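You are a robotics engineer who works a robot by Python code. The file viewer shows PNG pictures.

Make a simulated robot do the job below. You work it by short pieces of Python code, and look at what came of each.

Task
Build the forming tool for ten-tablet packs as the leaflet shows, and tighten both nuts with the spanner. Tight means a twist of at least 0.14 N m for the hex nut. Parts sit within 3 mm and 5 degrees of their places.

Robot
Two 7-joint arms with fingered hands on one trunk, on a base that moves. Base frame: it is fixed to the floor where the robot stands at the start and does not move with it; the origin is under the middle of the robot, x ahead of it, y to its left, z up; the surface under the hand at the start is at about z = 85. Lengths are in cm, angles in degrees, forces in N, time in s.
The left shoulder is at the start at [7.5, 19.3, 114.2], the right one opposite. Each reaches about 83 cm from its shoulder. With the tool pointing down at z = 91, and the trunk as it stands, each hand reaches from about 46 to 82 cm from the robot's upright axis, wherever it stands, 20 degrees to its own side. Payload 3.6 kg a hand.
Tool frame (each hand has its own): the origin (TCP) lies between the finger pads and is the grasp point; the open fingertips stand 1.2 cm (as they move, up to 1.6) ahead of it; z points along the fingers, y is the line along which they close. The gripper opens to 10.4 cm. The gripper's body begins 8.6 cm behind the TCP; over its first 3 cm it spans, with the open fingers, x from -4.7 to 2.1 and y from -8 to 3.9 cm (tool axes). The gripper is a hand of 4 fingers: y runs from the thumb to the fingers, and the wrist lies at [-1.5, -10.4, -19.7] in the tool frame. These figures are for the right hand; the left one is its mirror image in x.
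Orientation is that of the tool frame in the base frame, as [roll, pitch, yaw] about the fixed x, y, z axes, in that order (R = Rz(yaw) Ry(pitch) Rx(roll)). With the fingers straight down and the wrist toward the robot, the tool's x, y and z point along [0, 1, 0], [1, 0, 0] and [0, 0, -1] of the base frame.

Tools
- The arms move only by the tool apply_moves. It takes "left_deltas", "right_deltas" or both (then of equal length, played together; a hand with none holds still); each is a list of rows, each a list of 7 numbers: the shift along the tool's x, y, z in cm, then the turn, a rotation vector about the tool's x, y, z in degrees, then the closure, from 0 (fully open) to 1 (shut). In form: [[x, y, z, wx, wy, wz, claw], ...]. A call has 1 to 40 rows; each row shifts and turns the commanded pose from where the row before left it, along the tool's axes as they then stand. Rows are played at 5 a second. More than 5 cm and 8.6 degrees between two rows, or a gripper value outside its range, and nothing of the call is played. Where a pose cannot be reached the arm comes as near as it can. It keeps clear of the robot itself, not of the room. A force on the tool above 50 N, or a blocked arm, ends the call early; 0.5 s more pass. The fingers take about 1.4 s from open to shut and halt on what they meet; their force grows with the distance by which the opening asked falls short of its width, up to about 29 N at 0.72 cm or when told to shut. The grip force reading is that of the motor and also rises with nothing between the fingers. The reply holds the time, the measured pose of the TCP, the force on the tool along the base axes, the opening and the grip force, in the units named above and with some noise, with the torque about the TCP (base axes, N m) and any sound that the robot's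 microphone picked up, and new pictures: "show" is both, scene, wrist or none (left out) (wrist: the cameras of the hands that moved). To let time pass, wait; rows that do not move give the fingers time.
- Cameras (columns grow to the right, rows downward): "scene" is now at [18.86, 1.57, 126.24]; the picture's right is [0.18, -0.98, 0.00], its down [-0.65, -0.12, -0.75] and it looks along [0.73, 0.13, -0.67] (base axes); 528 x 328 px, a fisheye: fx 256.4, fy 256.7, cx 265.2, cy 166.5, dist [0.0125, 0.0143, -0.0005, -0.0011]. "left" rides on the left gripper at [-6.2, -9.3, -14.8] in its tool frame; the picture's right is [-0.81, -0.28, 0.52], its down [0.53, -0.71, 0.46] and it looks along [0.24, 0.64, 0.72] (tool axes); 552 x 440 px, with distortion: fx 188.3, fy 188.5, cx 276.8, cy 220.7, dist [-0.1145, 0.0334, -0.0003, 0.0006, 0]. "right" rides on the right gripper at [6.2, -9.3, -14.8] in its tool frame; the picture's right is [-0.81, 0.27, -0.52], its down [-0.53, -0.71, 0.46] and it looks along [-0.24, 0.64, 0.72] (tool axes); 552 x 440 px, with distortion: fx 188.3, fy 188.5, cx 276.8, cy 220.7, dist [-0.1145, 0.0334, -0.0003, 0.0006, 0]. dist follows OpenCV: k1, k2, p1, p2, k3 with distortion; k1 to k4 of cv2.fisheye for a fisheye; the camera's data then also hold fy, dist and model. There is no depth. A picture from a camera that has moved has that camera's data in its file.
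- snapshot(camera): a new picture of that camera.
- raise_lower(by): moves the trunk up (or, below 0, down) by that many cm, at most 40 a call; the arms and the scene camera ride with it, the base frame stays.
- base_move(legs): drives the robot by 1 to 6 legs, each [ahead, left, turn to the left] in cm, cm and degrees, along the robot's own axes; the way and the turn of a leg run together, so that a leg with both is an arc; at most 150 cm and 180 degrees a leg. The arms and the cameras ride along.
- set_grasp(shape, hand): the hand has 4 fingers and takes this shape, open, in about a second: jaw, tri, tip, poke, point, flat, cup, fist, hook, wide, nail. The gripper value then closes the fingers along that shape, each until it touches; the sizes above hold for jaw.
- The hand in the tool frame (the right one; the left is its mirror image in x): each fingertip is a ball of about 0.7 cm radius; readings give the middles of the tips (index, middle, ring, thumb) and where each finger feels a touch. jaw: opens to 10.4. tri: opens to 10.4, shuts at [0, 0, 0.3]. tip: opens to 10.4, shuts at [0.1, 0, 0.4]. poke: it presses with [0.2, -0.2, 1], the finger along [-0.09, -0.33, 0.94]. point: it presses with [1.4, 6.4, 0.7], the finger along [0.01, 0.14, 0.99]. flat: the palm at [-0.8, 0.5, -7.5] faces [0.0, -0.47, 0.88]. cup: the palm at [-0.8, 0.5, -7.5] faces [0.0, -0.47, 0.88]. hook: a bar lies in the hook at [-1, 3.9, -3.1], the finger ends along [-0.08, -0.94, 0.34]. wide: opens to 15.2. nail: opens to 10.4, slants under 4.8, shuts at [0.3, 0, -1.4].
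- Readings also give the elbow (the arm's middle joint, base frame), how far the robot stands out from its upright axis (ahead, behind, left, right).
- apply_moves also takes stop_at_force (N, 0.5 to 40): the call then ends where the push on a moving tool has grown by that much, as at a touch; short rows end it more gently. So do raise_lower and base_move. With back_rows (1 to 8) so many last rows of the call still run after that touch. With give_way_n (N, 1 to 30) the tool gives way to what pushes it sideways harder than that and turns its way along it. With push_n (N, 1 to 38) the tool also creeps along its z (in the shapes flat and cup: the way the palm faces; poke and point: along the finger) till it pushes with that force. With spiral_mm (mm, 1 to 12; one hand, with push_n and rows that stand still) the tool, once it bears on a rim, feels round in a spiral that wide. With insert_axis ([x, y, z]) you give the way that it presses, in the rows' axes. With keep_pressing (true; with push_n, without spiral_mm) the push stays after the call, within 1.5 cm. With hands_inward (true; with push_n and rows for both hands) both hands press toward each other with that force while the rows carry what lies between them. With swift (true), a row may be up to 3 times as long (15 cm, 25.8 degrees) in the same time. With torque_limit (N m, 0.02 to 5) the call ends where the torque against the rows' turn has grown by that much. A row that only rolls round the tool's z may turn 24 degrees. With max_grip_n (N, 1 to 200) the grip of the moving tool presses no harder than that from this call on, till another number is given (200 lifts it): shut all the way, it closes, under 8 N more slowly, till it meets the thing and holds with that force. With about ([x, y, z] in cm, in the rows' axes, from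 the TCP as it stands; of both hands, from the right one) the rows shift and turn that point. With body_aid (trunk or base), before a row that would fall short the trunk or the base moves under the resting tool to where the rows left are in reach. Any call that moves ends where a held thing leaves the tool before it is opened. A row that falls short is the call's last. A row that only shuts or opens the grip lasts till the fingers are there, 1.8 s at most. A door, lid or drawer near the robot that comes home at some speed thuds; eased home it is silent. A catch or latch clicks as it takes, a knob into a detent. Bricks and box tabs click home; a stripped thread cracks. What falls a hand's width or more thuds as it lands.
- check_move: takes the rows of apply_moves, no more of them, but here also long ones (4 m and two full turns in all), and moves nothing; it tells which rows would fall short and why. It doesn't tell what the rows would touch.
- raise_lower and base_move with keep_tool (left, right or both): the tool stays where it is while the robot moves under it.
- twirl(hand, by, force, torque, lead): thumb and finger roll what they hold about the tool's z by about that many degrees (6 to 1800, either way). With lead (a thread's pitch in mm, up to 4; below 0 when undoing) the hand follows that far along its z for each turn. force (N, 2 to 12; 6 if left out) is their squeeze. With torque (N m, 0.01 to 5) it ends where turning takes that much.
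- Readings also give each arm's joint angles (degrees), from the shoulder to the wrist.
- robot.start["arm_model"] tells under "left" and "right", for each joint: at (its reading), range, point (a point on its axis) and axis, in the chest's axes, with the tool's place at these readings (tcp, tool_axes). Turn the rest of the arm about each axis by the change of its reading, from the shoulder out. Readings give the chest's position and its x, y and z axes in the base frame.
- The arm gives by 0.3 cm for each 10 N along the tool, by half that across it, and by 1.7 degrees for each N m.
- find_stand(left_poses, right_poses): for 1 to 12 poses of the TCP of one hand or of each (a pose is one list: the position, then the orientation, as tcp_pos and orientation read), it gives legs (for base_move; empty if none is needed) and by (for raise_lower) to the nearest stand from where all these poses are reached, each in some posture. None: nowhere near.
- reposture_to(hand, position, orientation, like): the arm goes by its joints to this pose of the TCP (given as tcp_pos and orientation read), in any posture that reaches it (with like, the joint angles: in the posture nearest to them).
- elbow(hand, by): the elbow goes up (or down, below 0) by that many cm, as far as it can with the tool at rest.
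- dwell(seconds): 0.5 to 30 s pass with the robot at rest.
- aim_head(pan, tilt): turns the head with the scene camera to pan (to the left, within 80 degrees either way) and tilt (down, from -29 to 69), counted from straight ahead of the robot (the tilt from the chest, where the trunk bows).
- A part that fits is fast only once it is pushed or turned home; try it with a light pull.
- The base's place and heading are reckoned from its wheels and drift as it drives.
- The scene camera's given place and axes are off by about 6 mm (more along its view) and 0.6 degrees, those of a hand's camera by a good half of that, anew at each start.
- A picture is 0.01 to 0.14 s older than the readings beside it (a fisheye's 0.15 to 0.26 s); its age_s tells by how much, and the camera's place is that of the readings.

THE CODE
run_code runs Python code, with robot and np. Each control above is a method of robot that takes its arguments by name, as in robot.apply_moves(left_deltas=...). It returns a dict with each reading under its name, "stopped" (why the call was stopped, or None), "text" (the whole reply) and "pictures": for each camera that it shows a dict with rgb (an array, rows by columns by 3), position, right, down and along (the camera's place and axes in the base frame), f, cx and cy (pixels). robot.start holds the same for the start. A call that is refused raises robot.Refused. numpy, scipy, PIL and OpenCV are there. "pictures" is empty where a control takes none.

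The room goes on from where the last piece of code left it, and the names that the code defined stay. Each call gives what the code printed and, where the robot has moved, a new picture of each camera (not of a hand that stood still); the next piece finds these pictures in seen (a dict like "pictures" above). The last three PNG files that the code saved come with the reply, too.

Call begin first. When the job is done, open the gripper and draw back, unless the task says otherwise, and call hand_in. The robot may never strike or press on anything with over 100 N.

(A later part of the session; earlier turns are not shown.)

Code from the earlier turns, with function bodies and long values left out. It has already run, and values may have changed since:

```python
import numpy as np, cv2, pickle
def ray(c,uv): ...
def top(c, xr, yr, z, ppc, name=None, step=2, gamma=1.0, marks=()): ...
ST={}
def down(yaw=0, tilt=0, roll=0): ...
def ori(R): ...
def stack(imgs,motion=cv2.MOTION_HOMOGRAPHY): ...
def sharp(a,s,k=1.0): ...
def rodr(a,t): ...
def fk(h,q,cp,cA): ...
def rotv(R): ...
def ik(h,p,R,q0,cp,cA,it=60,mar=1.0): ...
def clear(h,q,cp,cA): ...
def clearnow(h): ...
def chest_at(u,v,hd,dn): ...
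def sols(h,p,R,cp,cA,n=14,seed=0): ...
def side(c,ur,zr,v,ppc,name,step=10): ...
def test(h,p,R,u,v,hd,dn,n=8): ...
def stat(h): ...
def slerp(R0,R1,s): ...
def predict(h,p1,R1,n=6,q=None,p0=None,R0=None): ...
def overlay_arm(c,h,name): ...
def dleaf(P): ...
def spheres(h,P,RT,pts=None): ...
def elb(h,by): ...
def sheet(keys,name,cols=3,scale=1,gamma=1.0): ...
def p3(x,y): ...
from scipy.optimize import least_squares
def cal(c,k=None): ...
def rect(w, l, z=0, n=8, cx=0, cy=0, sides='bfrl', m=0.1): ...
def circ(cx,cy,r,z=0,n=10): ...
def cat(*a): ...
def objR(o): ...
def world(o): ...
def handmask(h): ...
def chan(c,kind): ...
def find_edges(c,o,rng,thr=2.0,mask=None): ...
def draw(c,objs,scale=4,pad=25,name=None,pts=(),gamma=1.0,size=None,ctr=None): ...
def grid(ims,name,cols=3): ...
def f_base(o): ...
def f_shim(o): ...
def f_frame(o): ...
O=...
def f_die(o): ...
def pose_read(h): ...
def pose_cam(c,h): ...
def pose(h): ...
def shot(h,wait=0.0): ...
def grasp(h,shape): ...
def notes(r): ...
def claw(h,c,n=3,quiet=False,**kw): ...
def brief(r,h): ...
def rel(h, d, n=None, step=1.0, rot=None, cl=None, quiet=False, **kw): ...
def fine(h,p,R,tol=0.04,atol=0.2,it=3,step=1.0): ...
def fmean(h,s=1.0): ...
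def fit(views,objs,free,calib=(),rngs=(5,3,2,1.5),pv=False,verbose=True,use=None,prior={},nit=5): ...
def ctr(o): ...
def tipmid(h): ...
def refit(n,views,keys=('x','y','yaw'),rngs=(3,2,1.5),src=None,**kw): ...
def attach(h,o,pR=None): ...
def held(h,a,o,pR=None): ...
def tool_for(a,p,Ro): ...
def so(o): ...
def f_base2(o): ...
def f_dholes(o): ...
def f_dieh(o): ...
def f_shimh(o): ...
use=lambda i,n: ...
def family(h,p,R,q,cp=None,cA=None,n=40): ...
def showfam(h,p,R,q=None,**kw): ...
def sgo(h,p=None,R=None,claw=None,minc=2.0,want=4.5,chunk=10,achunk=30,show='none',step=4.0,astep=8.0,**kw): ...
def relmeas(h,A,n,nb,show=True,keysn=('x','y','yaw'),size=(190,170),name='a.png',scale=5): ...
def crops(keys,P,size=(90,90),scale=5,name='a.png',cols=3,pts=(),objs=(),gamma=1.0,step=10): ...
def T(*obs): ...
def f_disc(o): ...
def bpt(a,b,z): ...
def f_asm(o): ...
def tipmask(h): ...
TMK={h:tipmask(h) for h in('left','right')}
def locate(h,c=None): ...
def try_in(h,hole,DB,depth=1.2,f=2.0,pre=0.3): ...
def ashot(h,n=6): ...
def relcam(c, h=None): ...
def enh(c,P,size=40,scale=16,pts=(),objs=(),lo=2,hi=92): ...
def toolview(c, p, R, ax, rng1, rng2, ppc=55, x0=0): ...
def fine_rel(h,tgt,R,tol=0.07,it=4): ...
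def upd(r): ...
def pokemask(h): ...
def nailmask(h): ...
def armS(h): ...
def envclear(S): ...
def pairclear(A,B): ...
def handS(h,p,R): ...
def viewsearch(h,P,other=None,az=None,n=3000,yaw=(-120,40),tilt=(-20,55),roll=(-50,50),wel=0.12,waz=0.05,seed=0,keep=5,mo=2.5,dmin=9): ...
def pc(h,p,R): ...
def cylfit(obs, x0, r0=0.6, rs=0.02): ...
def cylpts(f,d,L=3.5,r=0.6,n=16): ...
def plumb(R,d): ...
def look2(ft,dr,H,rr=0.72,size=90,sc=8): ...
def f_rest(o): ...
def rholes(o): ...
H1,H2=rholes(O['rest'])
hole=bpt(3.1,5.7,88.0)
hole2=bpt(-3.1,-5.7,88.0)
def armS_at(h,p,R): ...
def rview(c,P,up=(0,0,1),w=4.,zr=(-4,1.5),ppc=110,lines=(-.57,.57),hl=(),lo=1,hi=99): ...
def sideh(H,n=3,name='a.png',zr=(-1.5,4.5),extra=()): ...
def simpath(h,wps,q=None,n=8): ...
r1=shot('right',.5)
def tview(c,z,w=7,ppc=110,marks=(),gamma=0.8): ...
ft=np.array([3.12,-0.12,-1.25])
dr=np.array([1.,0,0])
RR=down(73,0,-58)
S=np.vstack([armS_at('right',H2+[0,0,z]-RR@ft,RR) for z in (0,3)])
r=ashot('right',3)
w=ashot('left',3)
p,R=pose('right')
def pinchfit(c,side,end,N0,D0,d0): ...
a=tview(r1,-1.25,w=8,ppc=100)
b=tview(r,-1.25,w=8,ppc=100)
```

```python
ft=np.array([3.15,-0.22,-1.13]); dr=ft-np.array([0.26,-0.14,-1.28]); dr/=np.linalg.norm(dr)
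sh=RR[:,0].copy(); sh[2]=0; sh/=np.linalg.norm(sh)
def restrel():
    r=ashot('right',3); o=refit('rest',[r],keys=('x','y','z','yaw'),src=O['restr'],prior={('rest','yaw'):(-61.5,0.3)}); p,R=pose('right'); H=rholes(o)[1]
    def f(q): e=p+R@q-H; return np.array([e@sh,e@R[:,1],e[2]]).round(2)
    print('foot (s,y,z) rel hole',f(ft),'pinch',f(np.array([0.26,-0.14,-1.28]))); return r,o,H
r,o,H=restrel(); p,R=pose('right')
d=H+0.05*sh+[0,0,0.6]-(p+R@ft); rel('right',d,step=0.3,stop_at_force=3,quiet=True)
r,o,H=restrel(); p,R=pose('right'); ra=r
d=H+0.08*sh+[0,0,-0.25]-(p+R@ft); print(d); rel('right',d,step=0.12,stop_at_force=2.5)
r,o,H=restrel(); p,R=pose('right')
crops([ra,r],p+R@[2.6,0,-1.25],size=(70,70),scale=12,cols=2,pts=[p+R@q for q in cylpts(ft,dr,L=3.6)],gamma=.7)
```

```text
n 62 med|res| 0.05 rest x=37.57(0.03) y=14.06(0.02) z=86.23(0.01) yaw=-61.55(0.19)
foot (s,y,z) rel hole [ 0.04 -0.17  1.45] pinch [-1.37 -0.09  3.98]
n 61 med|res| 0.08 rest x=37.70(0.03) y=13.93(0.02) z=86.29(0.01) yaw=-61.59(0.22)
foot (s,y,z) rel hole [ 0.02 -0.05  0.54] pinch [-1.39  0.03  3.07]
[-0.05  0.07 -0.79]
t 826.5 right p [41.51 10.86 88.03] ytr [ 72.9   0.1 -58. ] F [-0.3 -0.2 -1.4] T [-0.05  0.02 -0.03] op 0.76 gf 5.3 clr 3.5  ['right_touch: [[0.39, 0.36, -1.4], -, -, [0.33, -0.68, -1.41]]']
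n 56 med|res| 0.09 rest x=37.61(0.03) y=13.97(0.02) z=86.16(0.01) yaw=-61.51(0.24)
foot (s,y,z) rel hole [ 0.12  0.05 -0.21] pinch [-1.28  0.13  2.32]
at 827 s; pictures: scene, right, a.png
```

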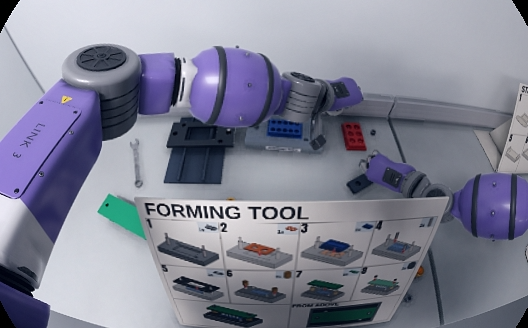

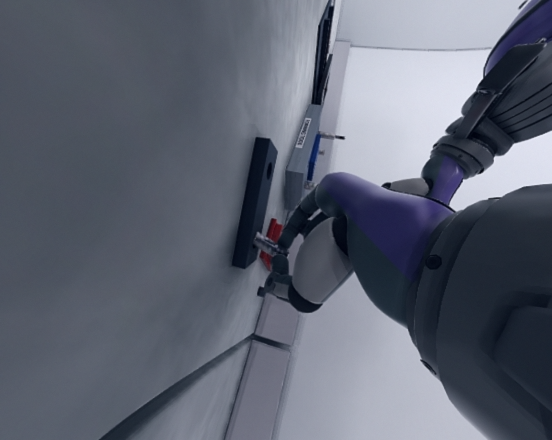

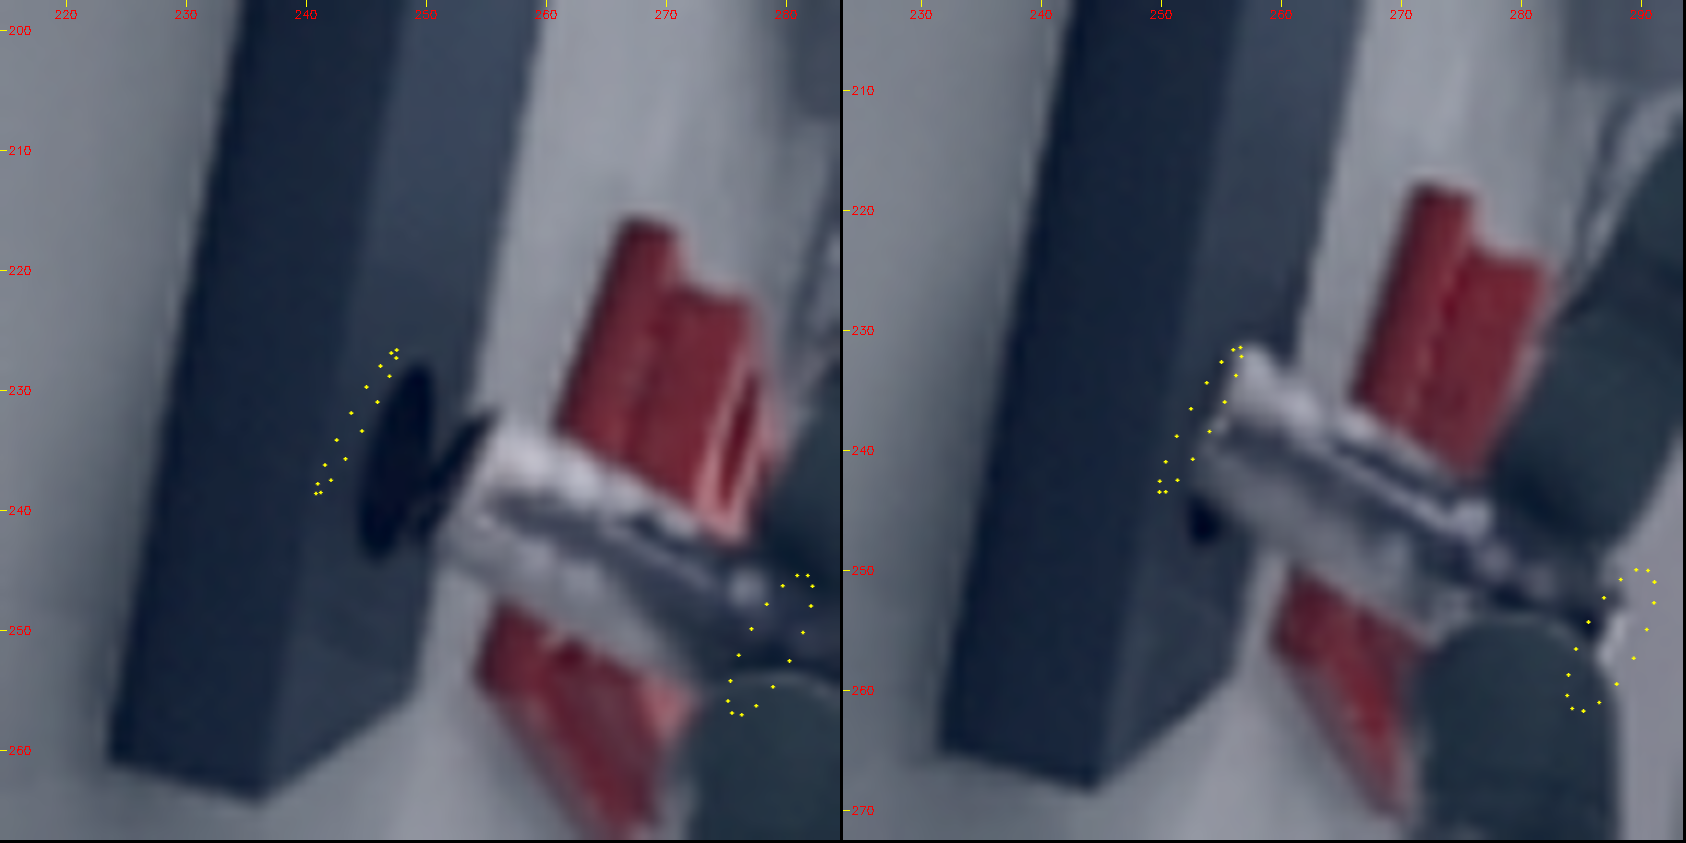

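```python
NPn=np.array([0.26,-0.14,-1.28]); ims=[]
for s_,z_ in ((-0.95,2.02),(-0.55,1.85),(-0.15,1.7)):
    p,R=pose('right'); d=H+s_*sh+[0,0,z_]-(p+R@NPn)
    r_=rel('right',d,step=0.1,stop_at_force=3,quiet=True); print(fmean('right',.5)[0],notes(r_))
    r,o,H=restrel(); ims.append(r)
    if r_['stopped']: break
p,R=pose('right')
grid([draw(c,[],scale=9,ctr=c['tcp'][0]+c['tcp'][1]@[2,0,-1.25],size=(70,70),gamma=.7) for c in ims],'a.png',3)
```

```text
[ 0.13 -0.38 -0.4 ] ['right_touch: [[0.3, 0.36, -1.26], -, -, [0.28, -0.64, -1.37]]']
n 59 med|res| 0.08 rest x=37.68(0.04) y=13.97(0.02) z=86.17(0.01) yaw=-61.53(0.25)
foot (s,y,z) rel hole [ 0.5  -0.09 -0.47] pinch [-0.91 -0.01  2.06]
[0.6  0.09 1.3 ] ['right_touch: [[0.35, 0.39, -1.32], -, -, [0.28, -0.69, -1.43]]']
n 59 med|res| 0.1 rest x=37.68(0.04) y=14.00(0.02) z=86.11(0.01) yaw=-61.52(0.25)
foot (s,y,z) rel hole [ 0.84 -0.11 -0.68] pinch [-0.57 -0.03  1.85]
[0.03 0.54 1.1 ] ['right_touch: [[0.28, 0.37, -1.11], -, -, [0.23, -0.71, -1.31]]']
n 57 med|res| 0.1 rest x=37.70(0.04) y=13.92(0.02) z=86.10(0.01) yaw=-61.69(0.26)
foot (s,y,z) rel hole [ 1.23 -0.01 -0.84] pinch [-0.18  0.07  1.68]
at 832 s; pictures: scene, right, a.png
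```

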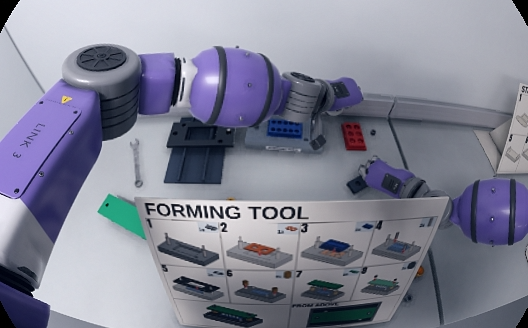

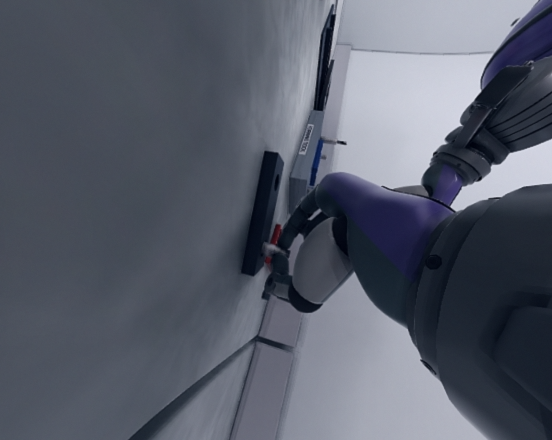

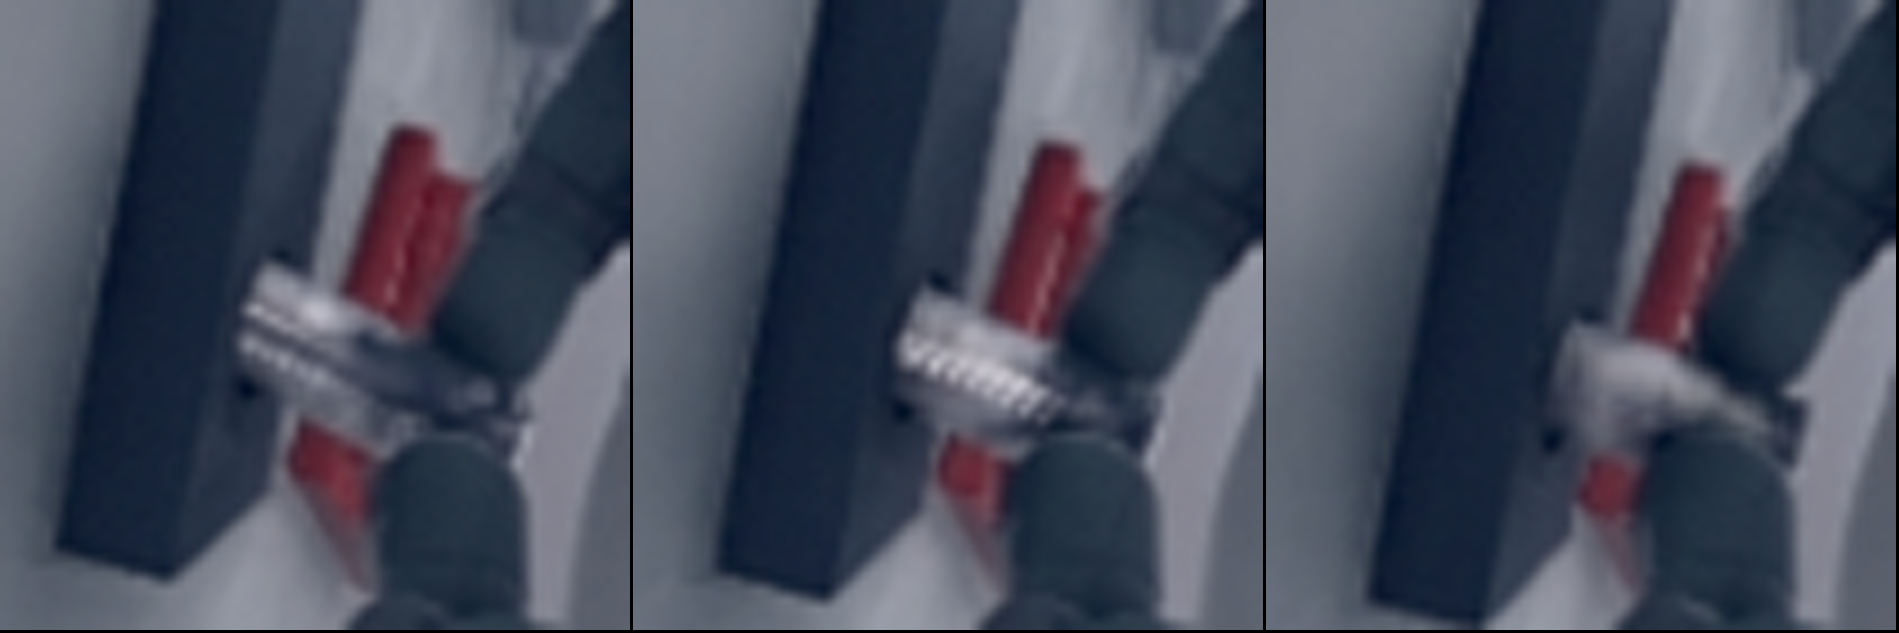

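```python
rel('right',0.2*sh+[0,0,-0.05],step=0.1,stop_at_force=3,quiet=True)
claw('right',0.75,n=5)
r_=rel('right',[0,0,3.5],step=0.7,stop_at_force=4)
ra=shot('right',.5)
sgo('right',[43.5,10,93],down(66,0,-46),step=2,astep=4)
sgo('right',[43.5,10,93],down(58,0,-28),step=2,astep=5)
sgo('right',[42,9.5,94],down(50),step=2,astep=6)
sgo('left',[50,24,101.5],down(-72,20,28))
sgo('left',[51,40,101.5],down(-55,26,25))
grasp('right','tri'); claw('right',0.7,n=3)
sgo('right',[39.8,10.3,91.5],down(50)); rb=shot('right',.5)
O['rest']=refit('rest',[rb]); H1,H2=rholes(O['rest']); print(H2)
grid([draw(ra,[],scale=4,pts=[H2],size=(150,150),gamma=.7),top(cal(rb),(36,42),(8.4,14.4),88.6,100,step=1,gamma=0.7,marks=[H2])],'a.png',2)
```

```text
right claw 0.75 op 2.58 gf 0.2 tips [[0.23, 2.0, -1.35], [-0.94, -0.35, -4.65], [-2.54, -0.72, -5.57], [0.3, -2.08, -1.5]] F [-0.1  0.1  0.3] ['left_mean force: [0.05, -0.06, 0.08]', 'right_mean force: [-0.06, -0.16, 0.02]']
t 836.7 right p [40.22 11.29 90.75] ytr [ 72.9   0.1 -57.9] F [ 0.4  0.1 -1.3] T [-0.01  0.01 -0.03] op 2.58 gf 0.0 clr 2.9  []
right at [43.69  9.96 92.98] [ 66.1  -0.1 -46.1] q [ 119.   66. -144.  111.  -26.  -23.   59.] clear 5.5 op 2.59 F [-0.2 -0.9  0.3]
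right at [43.44  9.97 93.01] [ 58.2   0.1 -27.7] q [ 129.   62. -148.  108.   26.  -12.   31.] clear 6.8 op 2.59 F [-0.3 -0.8  0.6]
right at [41.87  9.52 93.89] [50.   0.  -0.2] q [ 114.   66. -124.   92.  120.  -31.  -44.] clear 11.3 op 2.59 F [ 0.5  0.4 -0.1]
left at [ 50.17  23.91 101.53] [-71.7  20.   28.1] q [ 107.   11. -112.   85.   20.  -25.   53.] clear 8.9 op 1.98 F [-0.8  0.4  0.7]
left at [ 51.02  39.94 101.47] [-55.3  26.1  25. ] q [ 100.   37. -104.  103.    6.  -32.   61.] clear 7.1 op 1.98 F [ 0.2 -0.3  0. ]
right claw 0.7 op 3.19 gf 0.1 tips [[0.96, 2.25, 0.38], [-0.89, 2.22, 0.43], [-2.45, -0.66, -5.49], [0.06, -2.32, 0.32]] F [ 0.3 -0.4  0.1] ['left_mean force: [0.1, -0.12, 0.13]', 'right_mean force: [-0.15, 0.04, 0.04]']
right at [39.94 10.43 91.66] [49.9 -0.   0.4] q [ 110.   68. -122.   96.  114.  -28.  -40.] clear 8.9 op 3.19 F [ 0.5 -0.9  0. ]
n 62 med|res| 0.13 rest x=37.50(0.01) y=13.89(0.01) yaw=-61.51(0.17)
[38.93 11.25 86.4 ]
at 850 s; pictures: scene, right, left, a.png
```

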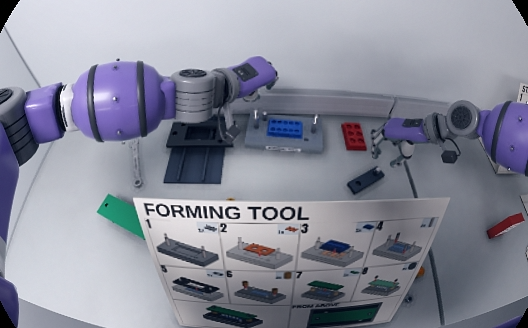

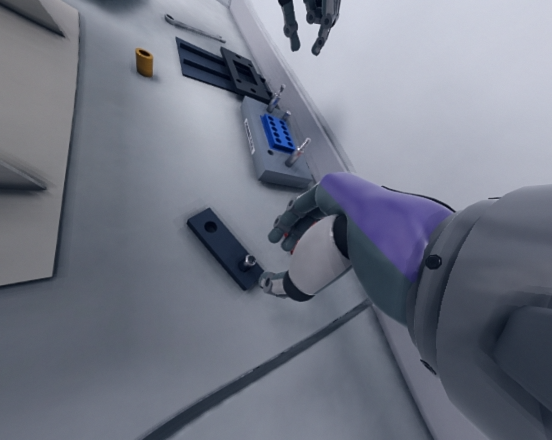

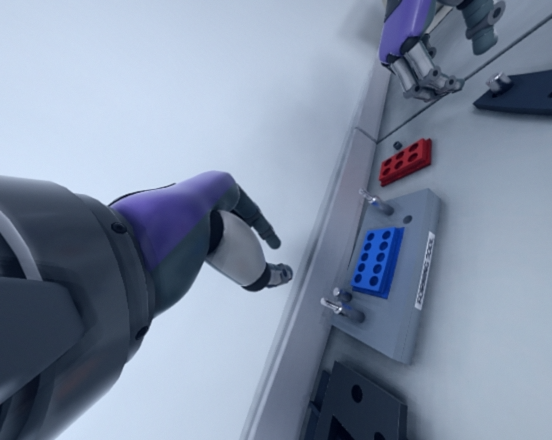

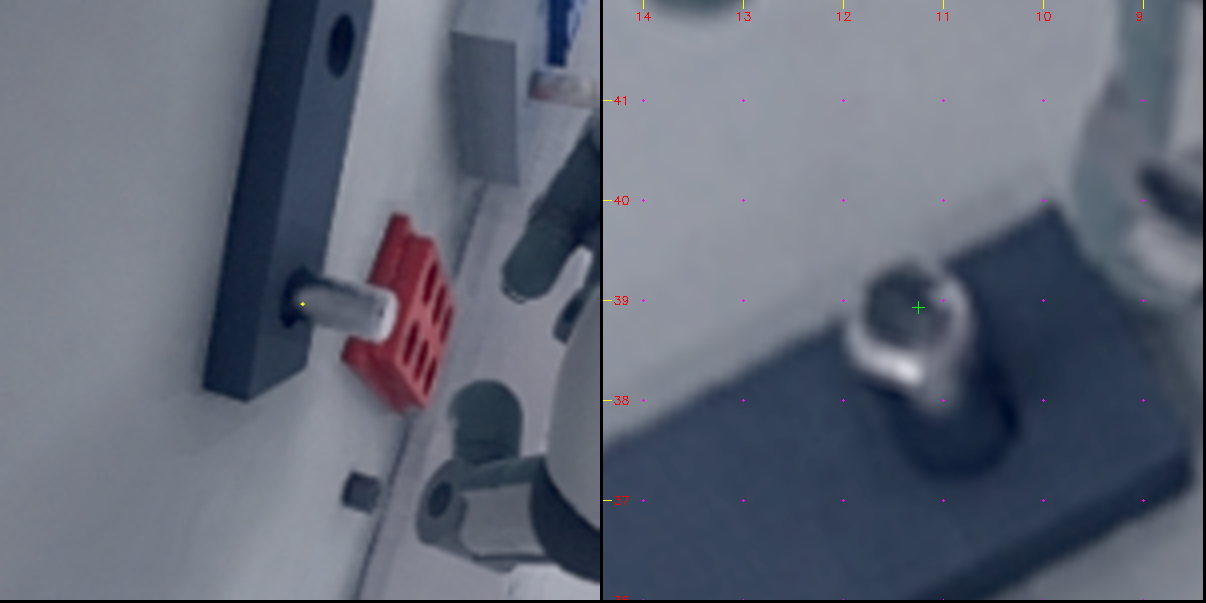

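```python
RG=down(50); PG=np.array([38.82,11.33,87.95])
sgo('right',PG+[0,0,2.5],RG)
sgo('right',PG,RG,step=0.8,stop_at_force=3)
fine('right',PG,RG,tol=0.07)
r0=shot('right',.5)
claw('right',1.0,n=10,max_grip_n=4)
r1=shot('right',.5)
r_=rel('right',[0,0,3.0],step=0.4,stop_at_force=4)
r2=shot('right',.5)
grid([tview(c,-0.6,w=4,ppc=140) for c in (r0,r1,r2)],'a.png',3)
```

```text
right at [38.65 11.24 90.53] [49.8  0.  -0.3] q [ 110.   68. -125.  100.  109.  -24.  -36.] clear 7.2 op 3.19 F [ 0.7 -0.4  0. ]
right at [38.81 11.37 87.91] [49.8 -0.1 -0.3] q [ 105.   66. -123.   96.  111.  -22.  -39.] clear 7.0 op 3.19 F [0.7 1.1 0.5]
right fine [38.89 11.39 87.91] [50.  -0.4 -0. ] err [ 0.07  0.06 -0.04] clr 7.1
right claw 1.0 op 0.63 gf 3.9 tips [[0.94, 0.66, 0.45], [-0.92, 0.72, 0.4], [-2.43, -0.67, -6.21], [0.01, -1.31, 0.21]] F [-0.6  0.6  0.2] ['left_mean force: [0.07, 0.07, 0.06]', 'right_mean force: [0.1, 0.26, 0.17]', 'right_touch: [[0.44, 0.31, 0.38], [-0.43, 0.38, 0.4], -, [-0.02, -0.7, 0.23]]']
t 860.1 right p [38.9  11.25 90.82] ytr [49.9 -0.4  0. ] F [ 0.3 -0.7  0. ] T [0.03 0.01 0.01] op 0.61 gf 4.1 clr 7.4  ['right_touch: [[0.41, 0.27, 0.46], [-0.38, 0.35, 0.4], -, [0.03, -0.66, 0.23]]']
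at 861 s; pictures: scene, right, a.png
```

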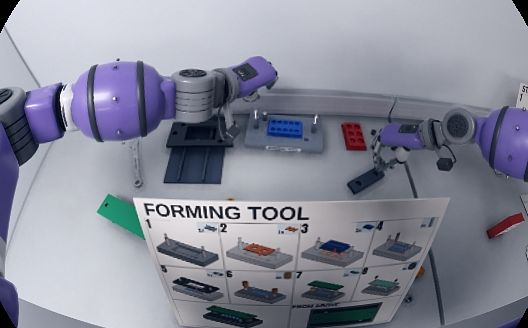

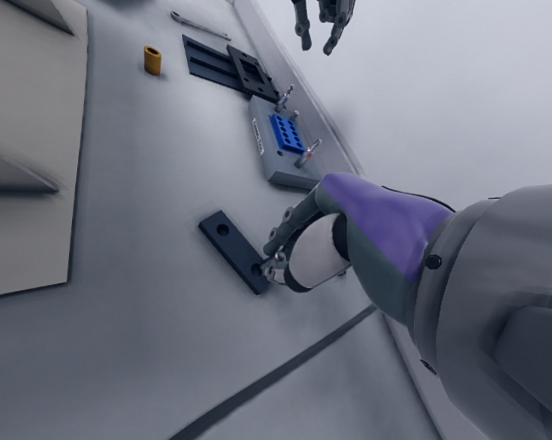

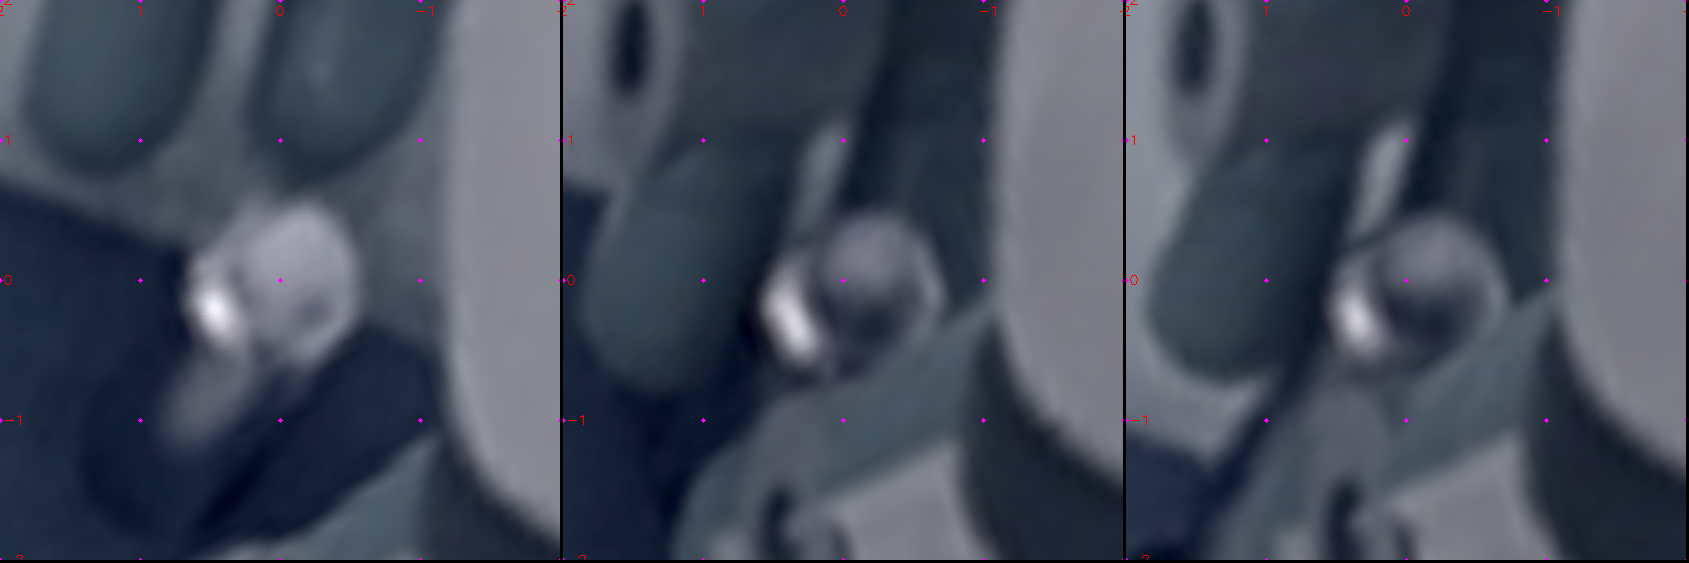

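```python
sgo('right',[44,15,97],down(40),step=2,astep=5)
sgo('left',[54.5,35,97.0],down(-42,26,18),step=1.5,stop_at_force=4)
W=[]
for y in (10,95):
    assert pc('right',[48,21,103.0],down(y))[0]>1.5
    sgo('right',[48,21,103.0],down(y),step=2,astep=6)
    upd(robot.dwell(seconds=.5)); w=ashot('left',6); W.append((w,pose('right')))
grid([rview(w,p,-R[:,2],ppc=150,lines=(-.6,.6)) for w,(p,R) in W],'a.png',2)
```

```text
right at [43.88 14.97 97.11] [39.9 -0.   0.2] q [ 119.   61. -123.  100.   95.  -29.   -5.] clear 11.3 op 0.58 F [-0.  -0.3  0.8]
left at [54.5  35.01 96.97] [-41.5  26.   17.9] q [  92.   23. -100.   87.    6.  -39.   68.] clear 5.6 op 1.98 F [-0.3  0.9  0. ]
right at [ 48.14  21.3  103.02] [9.9 0.3 0.1] q [ 120.   50. -115.  104.   62.  -50.   59.] clear 12.5 op 0.58 F [ 0.3 -0.  -0.9]
right at [ 47.86  21.   103.12] [95.1  0.1  0.3] q [106.  39. -95.  61. 129. -75. -79.] clear 9.8 op 0.58 F [ 0.5 -0.3 -0.3]
picture right = [-0.81 -0.59 -0.01] elev 2 dist 18.6
picture right = [-0.82 -0.57  0.  ] elev 2 dist 18.7
at 872 s; pictures: scene, right, left, a.png
```

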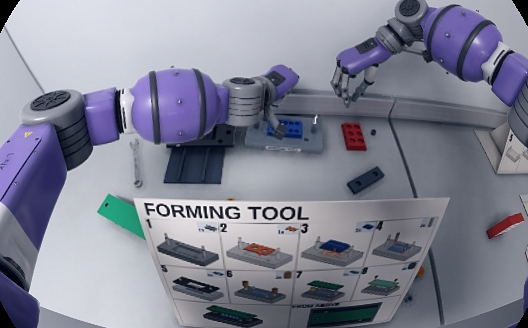

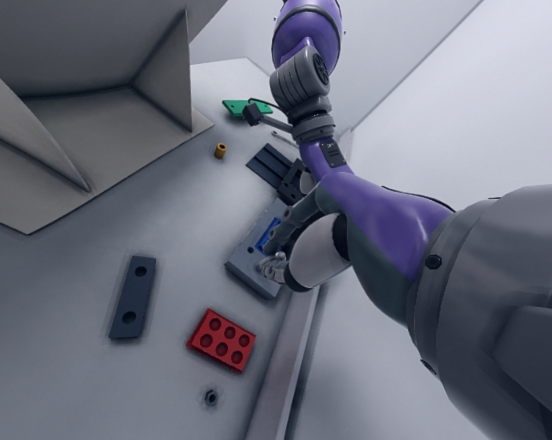

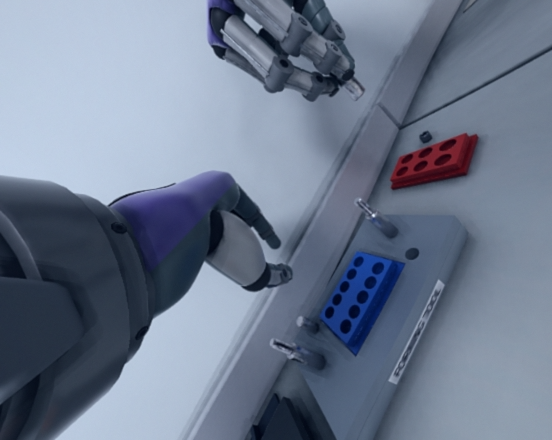

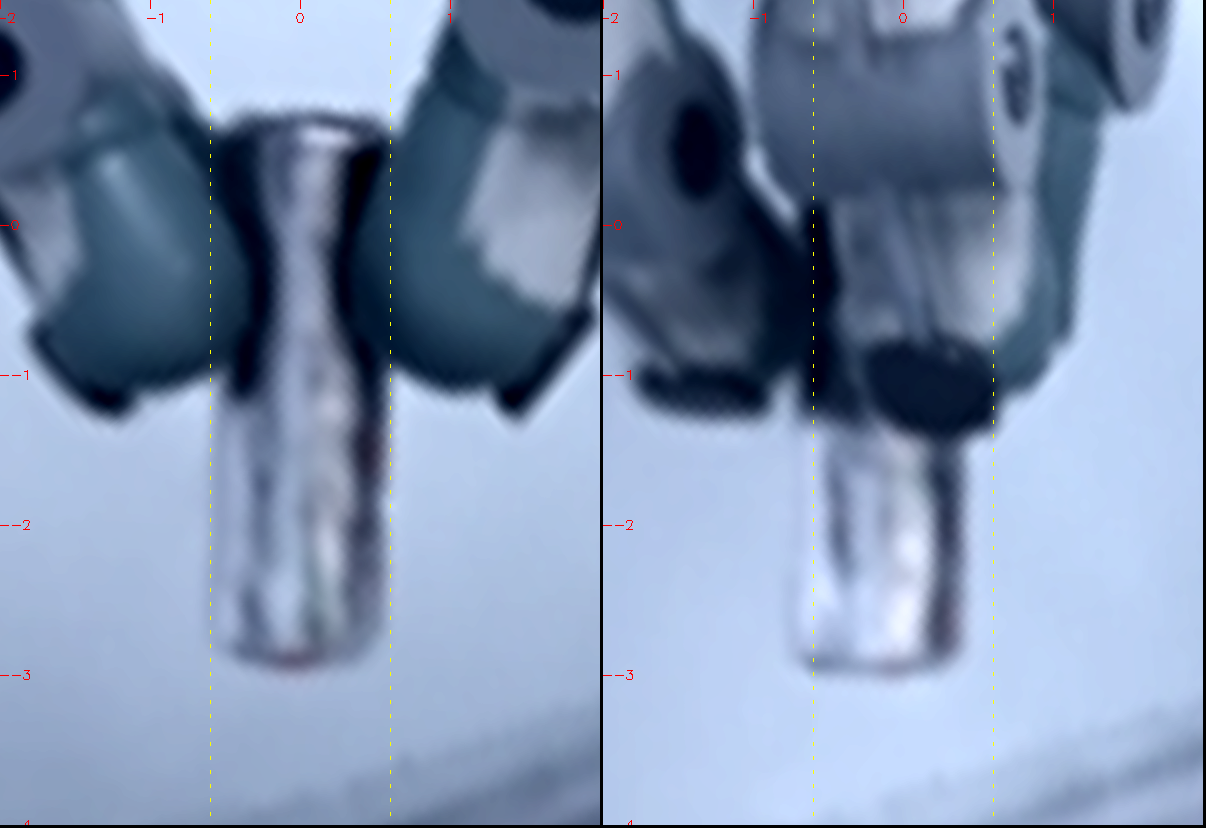

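```python
ft=np.array([-0.1,0.0,2.95]); dr=np.array([-0.008,0.032,1.]); dr/=np.linalg.norm(dr)
sgo('left',[54.5,40,100.5],down(-55,30,32))
sgo('left',[55.3,42.3,98.5],down(-62,33,40),step=1.5,stop_at_force=4)
RI=plumb(down(92),dr)
print(pc('right',hole2+[0,0,10],RI),pc('right',hole2+[0,0,2],RI))
sgo('right',hole2+[-1,0,11],RI,step=2,astep=6,stop_at_force=5)
sgo('right',hole2+[0,0,3.0]-RI@ft,RI,step=1,stop_at_force=3)
print(notes(robot.dwell(seconds=.5)))
r=ashot('right',3); print(locate('right',r)); draw(r,[O['asm']],scale=5,pts=[hole2],name='b.png',size=(200,170))
w=sideh(hole2,zr=(-1.5,7))
```

```text
left at [ 54.41  40.03 100.37] [-55.   29.9  31.9] q [  93.   34. -100.   96.   -9.  -35.   66.] clear 6.2 op 1.98 F [-1.   0.2 -0.2]
left at [55.36 42.39 98.43] [-62.2  32.9  40.1] q [ 83.  36. -93.  92. -29. -27.  71.] clear 6.0 op 1.98 F [-0.5 -0.5 -1.2]
(3.2, 2.6, 7.3, np.float64(0.0)) (5.7, -1.5, 3.5, np.float64(0.01))
right at [47.21 28.73 98.93] [91.9 -1.9  0.1] q [103.  33. -98.  68. 124. -62. -67.] clear 8.0 op 0.48 F [ 0.4 -0.7 -0.1]
right at [47.98 29.06 93.87] [92.  -2.   0.7] q [ 98.  29. -98.  60. 124. -61. -73.] clear 5.5 op 0.48 F [0. 0. 0.]
['left_mean force: [-0.12, 0.74, -0.12]', 'right_mean force: [-0.08, 0.06, -0.22]', 'right_touch: [[0.4, 0.34, 0.39], [-0.54, 0.23, 0.35], -, [-0.06, -0.61, 0.23]]']
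Traceback (most recent call last):
  File "code149", line 9, in <module>
    r=ashot('right',3); print(locate('right',r)); draw(r,[O['asm']],scale=5,pts=[hole2],name='b.png',size=(200,170))
                              ~~~~~~^^^^^^^^^^^
  File "code66", line 17, in locate
    c['mask']=TMK[h]; o=refit('asm',[c],('x','y'),rngs=(2.5,1.5)); return ctr(o)-ctr(O['asm'])
                        ~~~~~^^^^^^^^^^^^^^^^^^^^^^^^^^^^^^^^^^^^
ValueError: need at least one array to concatenate
at 882 s; pictures: scene, right, left
```

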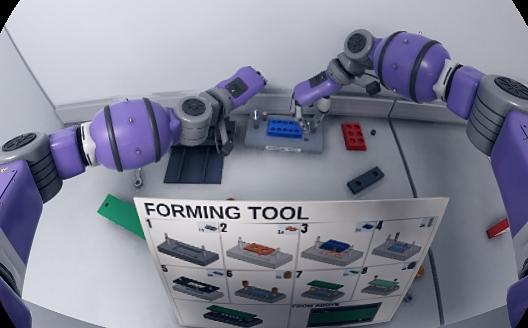

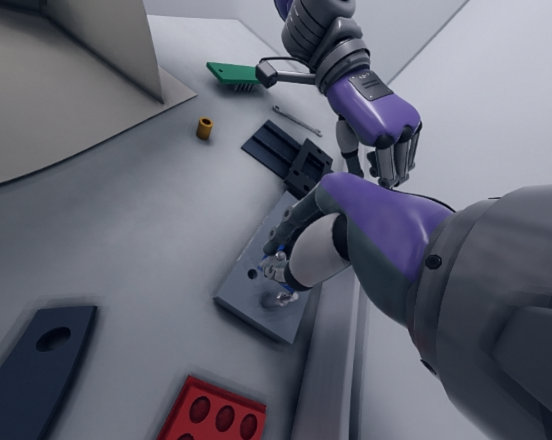

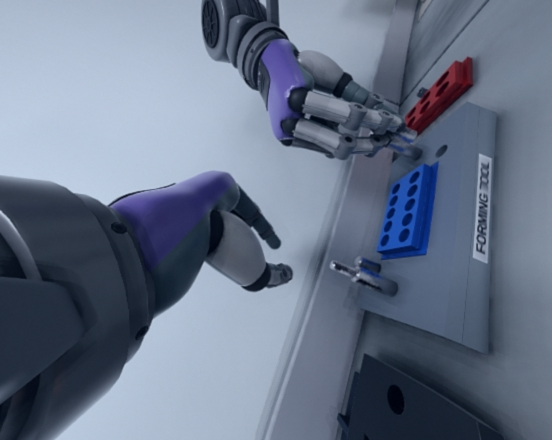

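```python
def f_h2(o): return cat((circ(-3.11,-5.71,0.61,n=14),1))
def f_bc(o):
    t=np.linspace(0,1,10); P=np.vstack([np.c_[np.full(10,-o['a']),-9.5+8*t,0*t],np.c_[-4.8+5*t,np.full(10,-o['b']),0*t]]); N=np.vstack([np.tile([-1,0,0],(10,1)),np.tile([0,-1,0],(10,1))])
    return P,N.astype(float),np.zeros(20)
O['h2']=dict(O['base'],fn=f_h2); O['bc']=dict(O['base'],fn=f_bc,a=5.3,b=10.1)
r['mask']=TMK['right']
oh=refit('h2',[r],keys=('x','y'),rngs=(3,2,1.5)); print(ctr(oh)-ctr(O['base']))
ob=refit('bc',[r],keys=('a','b'),src=dict(O['bc'],x=oh['x'],y=oh['y']),rngs=(4,2,1.5))
draw(r,[oh,ob],scale=7,name='b.png',size=(130,130),gamma=.7)
w=sideh(hole2,zr=(-1.5,7))
```

```text
n 14 med|res| 0.06 h2 x=51.74(0.01) y=34.15(0.01)
[-0.03 -0.15  0.  ]
n 20 med|res| 0.05 bc a=5.40(0.01) b=10.04(0.01)
picture right = [-0.84 -0.54  0.  ] elev 29 dist 23.5
at 882 s; pictures: b.png, a.png
```

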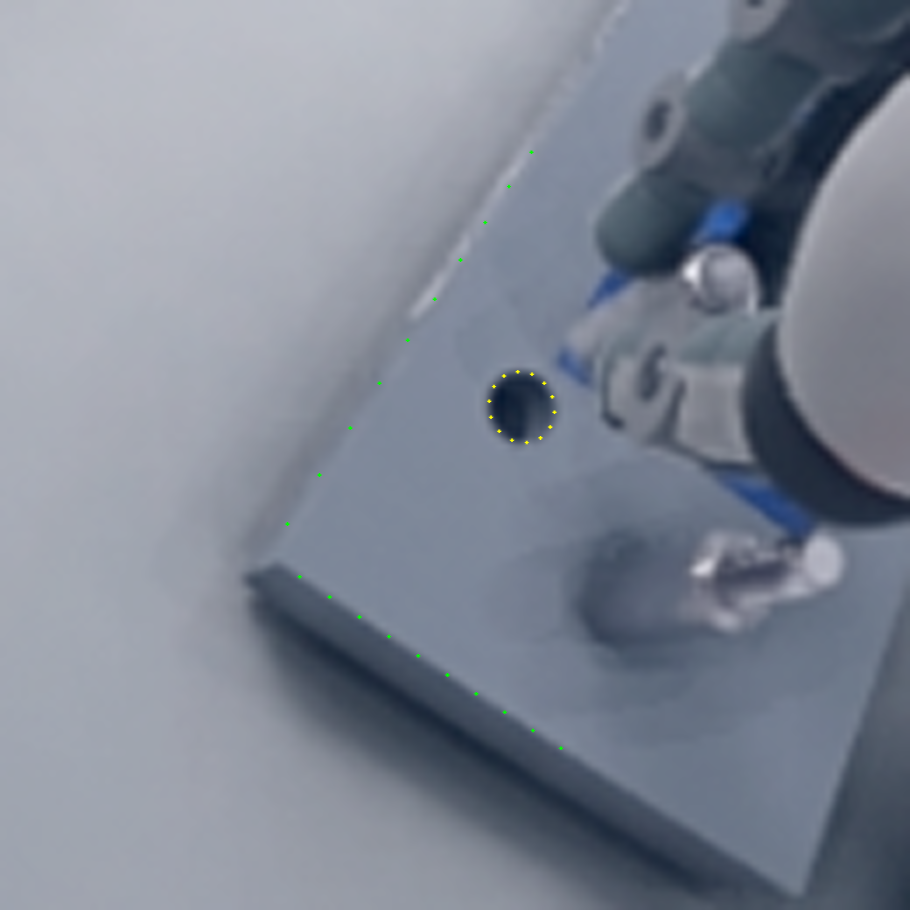

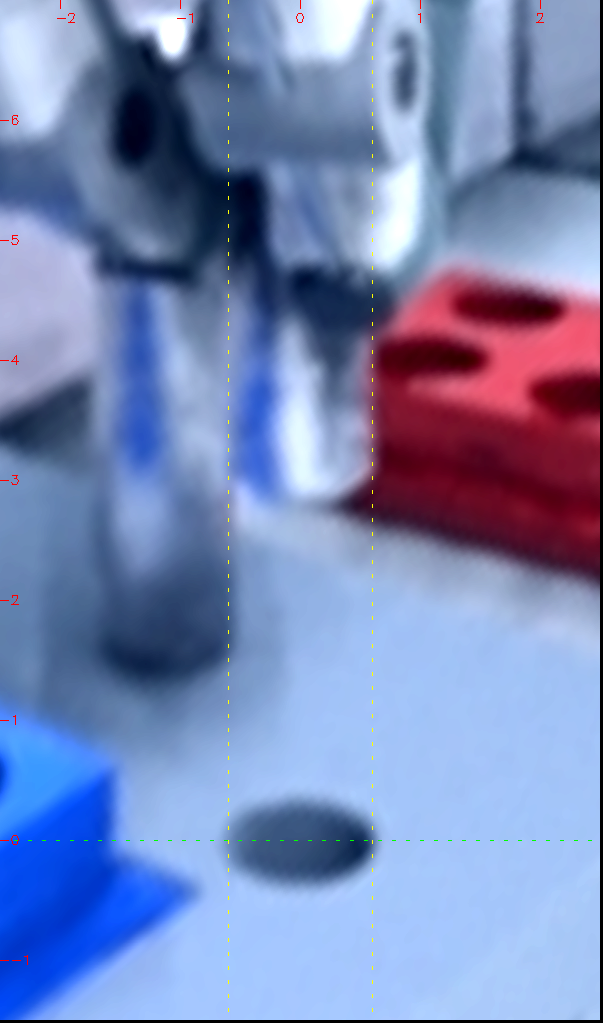

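```python
O['bc']['a'],O['bc']['b']=ob['a'],ob['b']
def err2():
    r=ashot('right',3); r['mask']=TMK['right']; o=refit('bc',[r],keys=('x','y'),rngs=(3,2,1.5)); p,R=pose('right')
    e=hole2+ctr(o)-ctr(O['base'])-(p+R@ft); print('hole - foot',e); return e,r
elb('right',3)
e,r=err2(); rel('right',e+[0,0,1.2],step=0.4,stop_at_force=3,quiet=True)
e,r=err2(); rel('right',e+[0,0,0.4],step=0.2,stop_at_force=3,quiet=True)
e,r=err2(); w=sideh(hole2,extra=[draw(r,[],scale=8,pts=[hole2],size=(90,90),gamma=.7)]); print(clearnow('right'))
```

```text
right q [ 106.   27. -115.   60.  140.  -55.  -79.] clear 7.5 el [ 25.8   7.6 124.5]
n 20 med|res| 0.03 bc x=51.76(0.01) y=34.14(0.01)
hole - foot [ 0.09 -0.19 -2.96]
n 20 med|res| 0.05 bc x=51.75(0.01) y=34.28(0.01)
hole - foot [-0.05 -0.03 -1.16]
n 20 med|res| 0.04 bc x=51.68(0.01) y=34.15(0.01)
hole - foot [ 0.02  0.   -0.39]
picture right = [-0.84 -0.54  0.  ] elev 29 dist 23.5
5.8
at 886 s; pictures: scene, right, a.png
```

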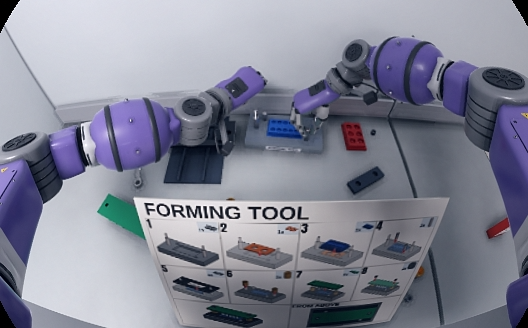

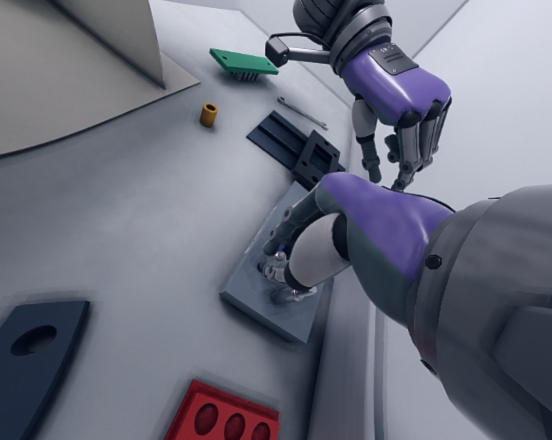

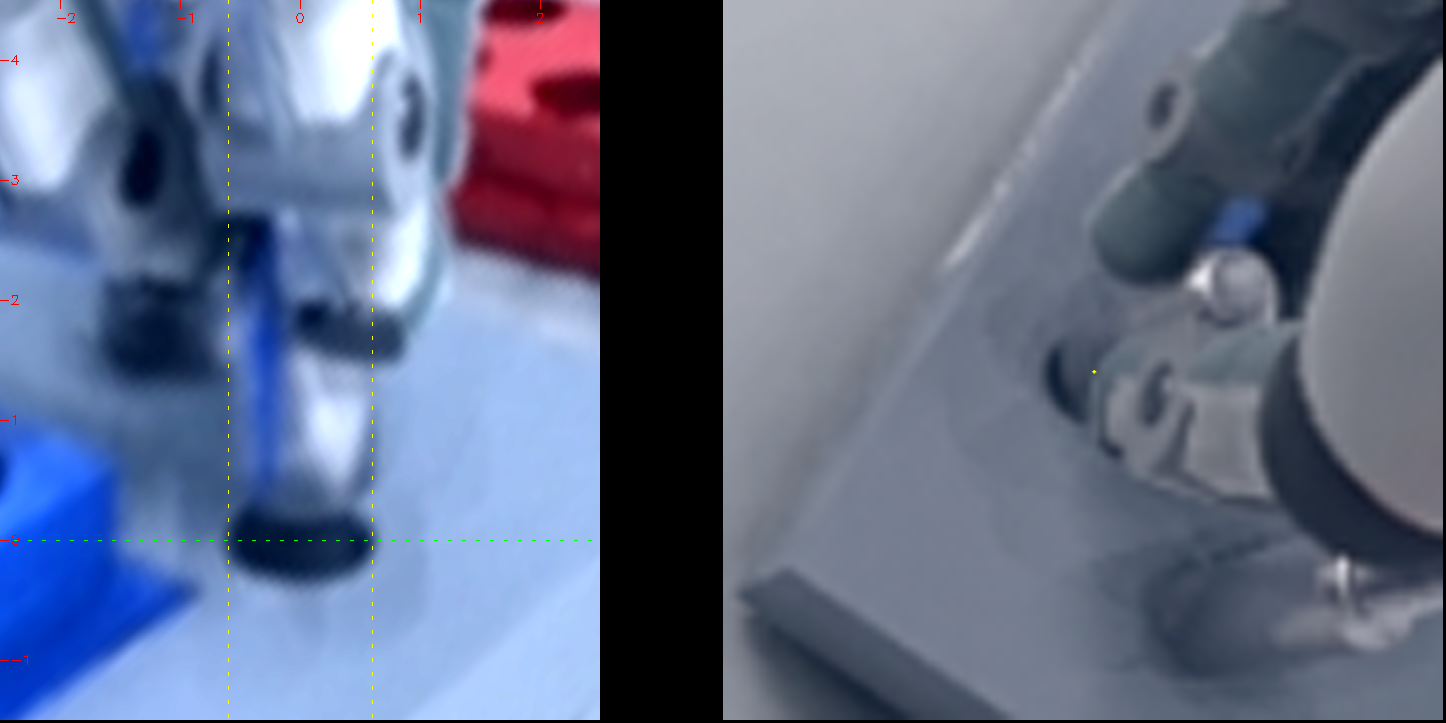

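```python
f0=fmean('right')[0]; z0=pose('right')[0][2]
r_=rel('right',[0,0,-1.15],step=0.1,stop_at_force=2.5)
print('dz',pose('right')[0][2]-z0,fmean('right')[0]-f0,ST['right_fingertips'])
w=sideh(hole2)
```

```text
t 889.5 right p [48.   28.91 90.2 ] ytr [92.1 -2.   0.6] F [-0.3  0.9 -0.4] T [-0.01 -0.    0.  ] op 0.47 gf 4.2 clr 5.1  ['right_touch: [[0.47, 0.39, 0.42], [-0.55, 0.36, 0.41], -, [-0.08, -0.6, 0.38]]']
dz -1.15706830003559 [-0.82 -0.06  0.3 ] [[0.97, 0.66, 0.43], [-0.92, 0.72, 0.4], [-2.43, -0.67, -6.21], [0.04, -1.18, 0.32]]
picture right = [-0.84 -0.54  0.  ] elev 29 dist 23.5
at 891 s; pictures: scene, right, a.png
```

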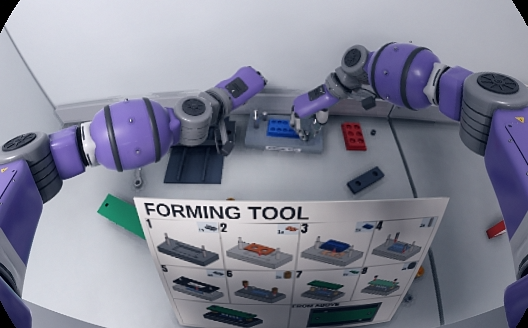

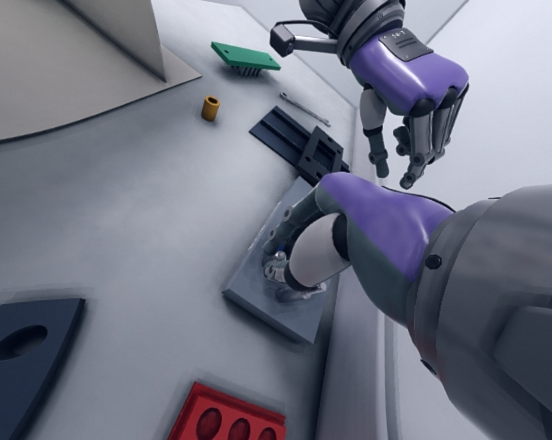

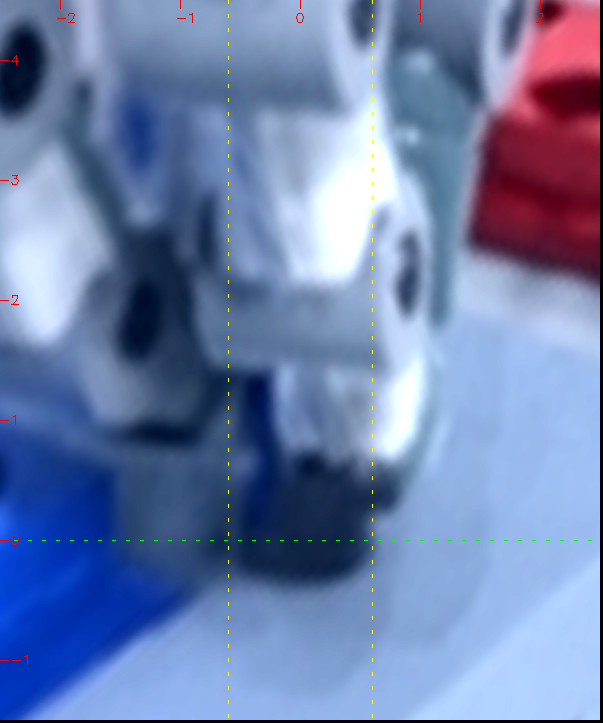

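```python
r_=claw('right',0.85,n=5)
r_=rel('right',[0,0,4.5],step=0.7,stop_at_force=4)
sgo('right',hole2+[-2,-3,11],down(80),step=2)
w=ashot('left',4); r=shot('right')
grid([rview(w,H,w=5,zr=(-1.5,4.5),ppc=120,lines=(-.6,.6),hl=(0,2.4),lo=1,hi=97) for H in (hole2,hole)],'a.png',2)
```

```text
right claw 0.85 op 1.57 gf 0.0 tips [[0.9, 1.42, 0.41], [-0.85, 1.43, 0.34], [-2.53, -0.74, -5.6], [0.04, -1.55, 0.31]] F [ 0.5 -0.9  1.2] ['left_mean force: [0.01, -0.09, -0.16]', 'right_mean force: [-0.11, -0.03, 0.01]', 'right_touch: [-, [-1.32, 1.33, 1.05], -, -]']
t 894.8 right p [48.03 28.91 94.72] ytr [92.  -1.9  0.6] F [-0.6 -0.1  0.1] T [-0.01  0.02 -0.03] op 1.5 gf 0.1 clr 7.4  []
right at [46.27 25.89 98.94] [80.1  0.   0.1] q [ 113.   40. -115.   78.  134.  -47.  -63.] clear 11.8 op 1.5 F [-0.1 -0.3  0.3]
picture right = [-0.85 -0.53  0.  ] elev 29 dist 23.6
picture right = [-0.34 -0.94  0.  ] elev 30 dist 22.5
at 896 s; pictures: scene, right, a.png
```

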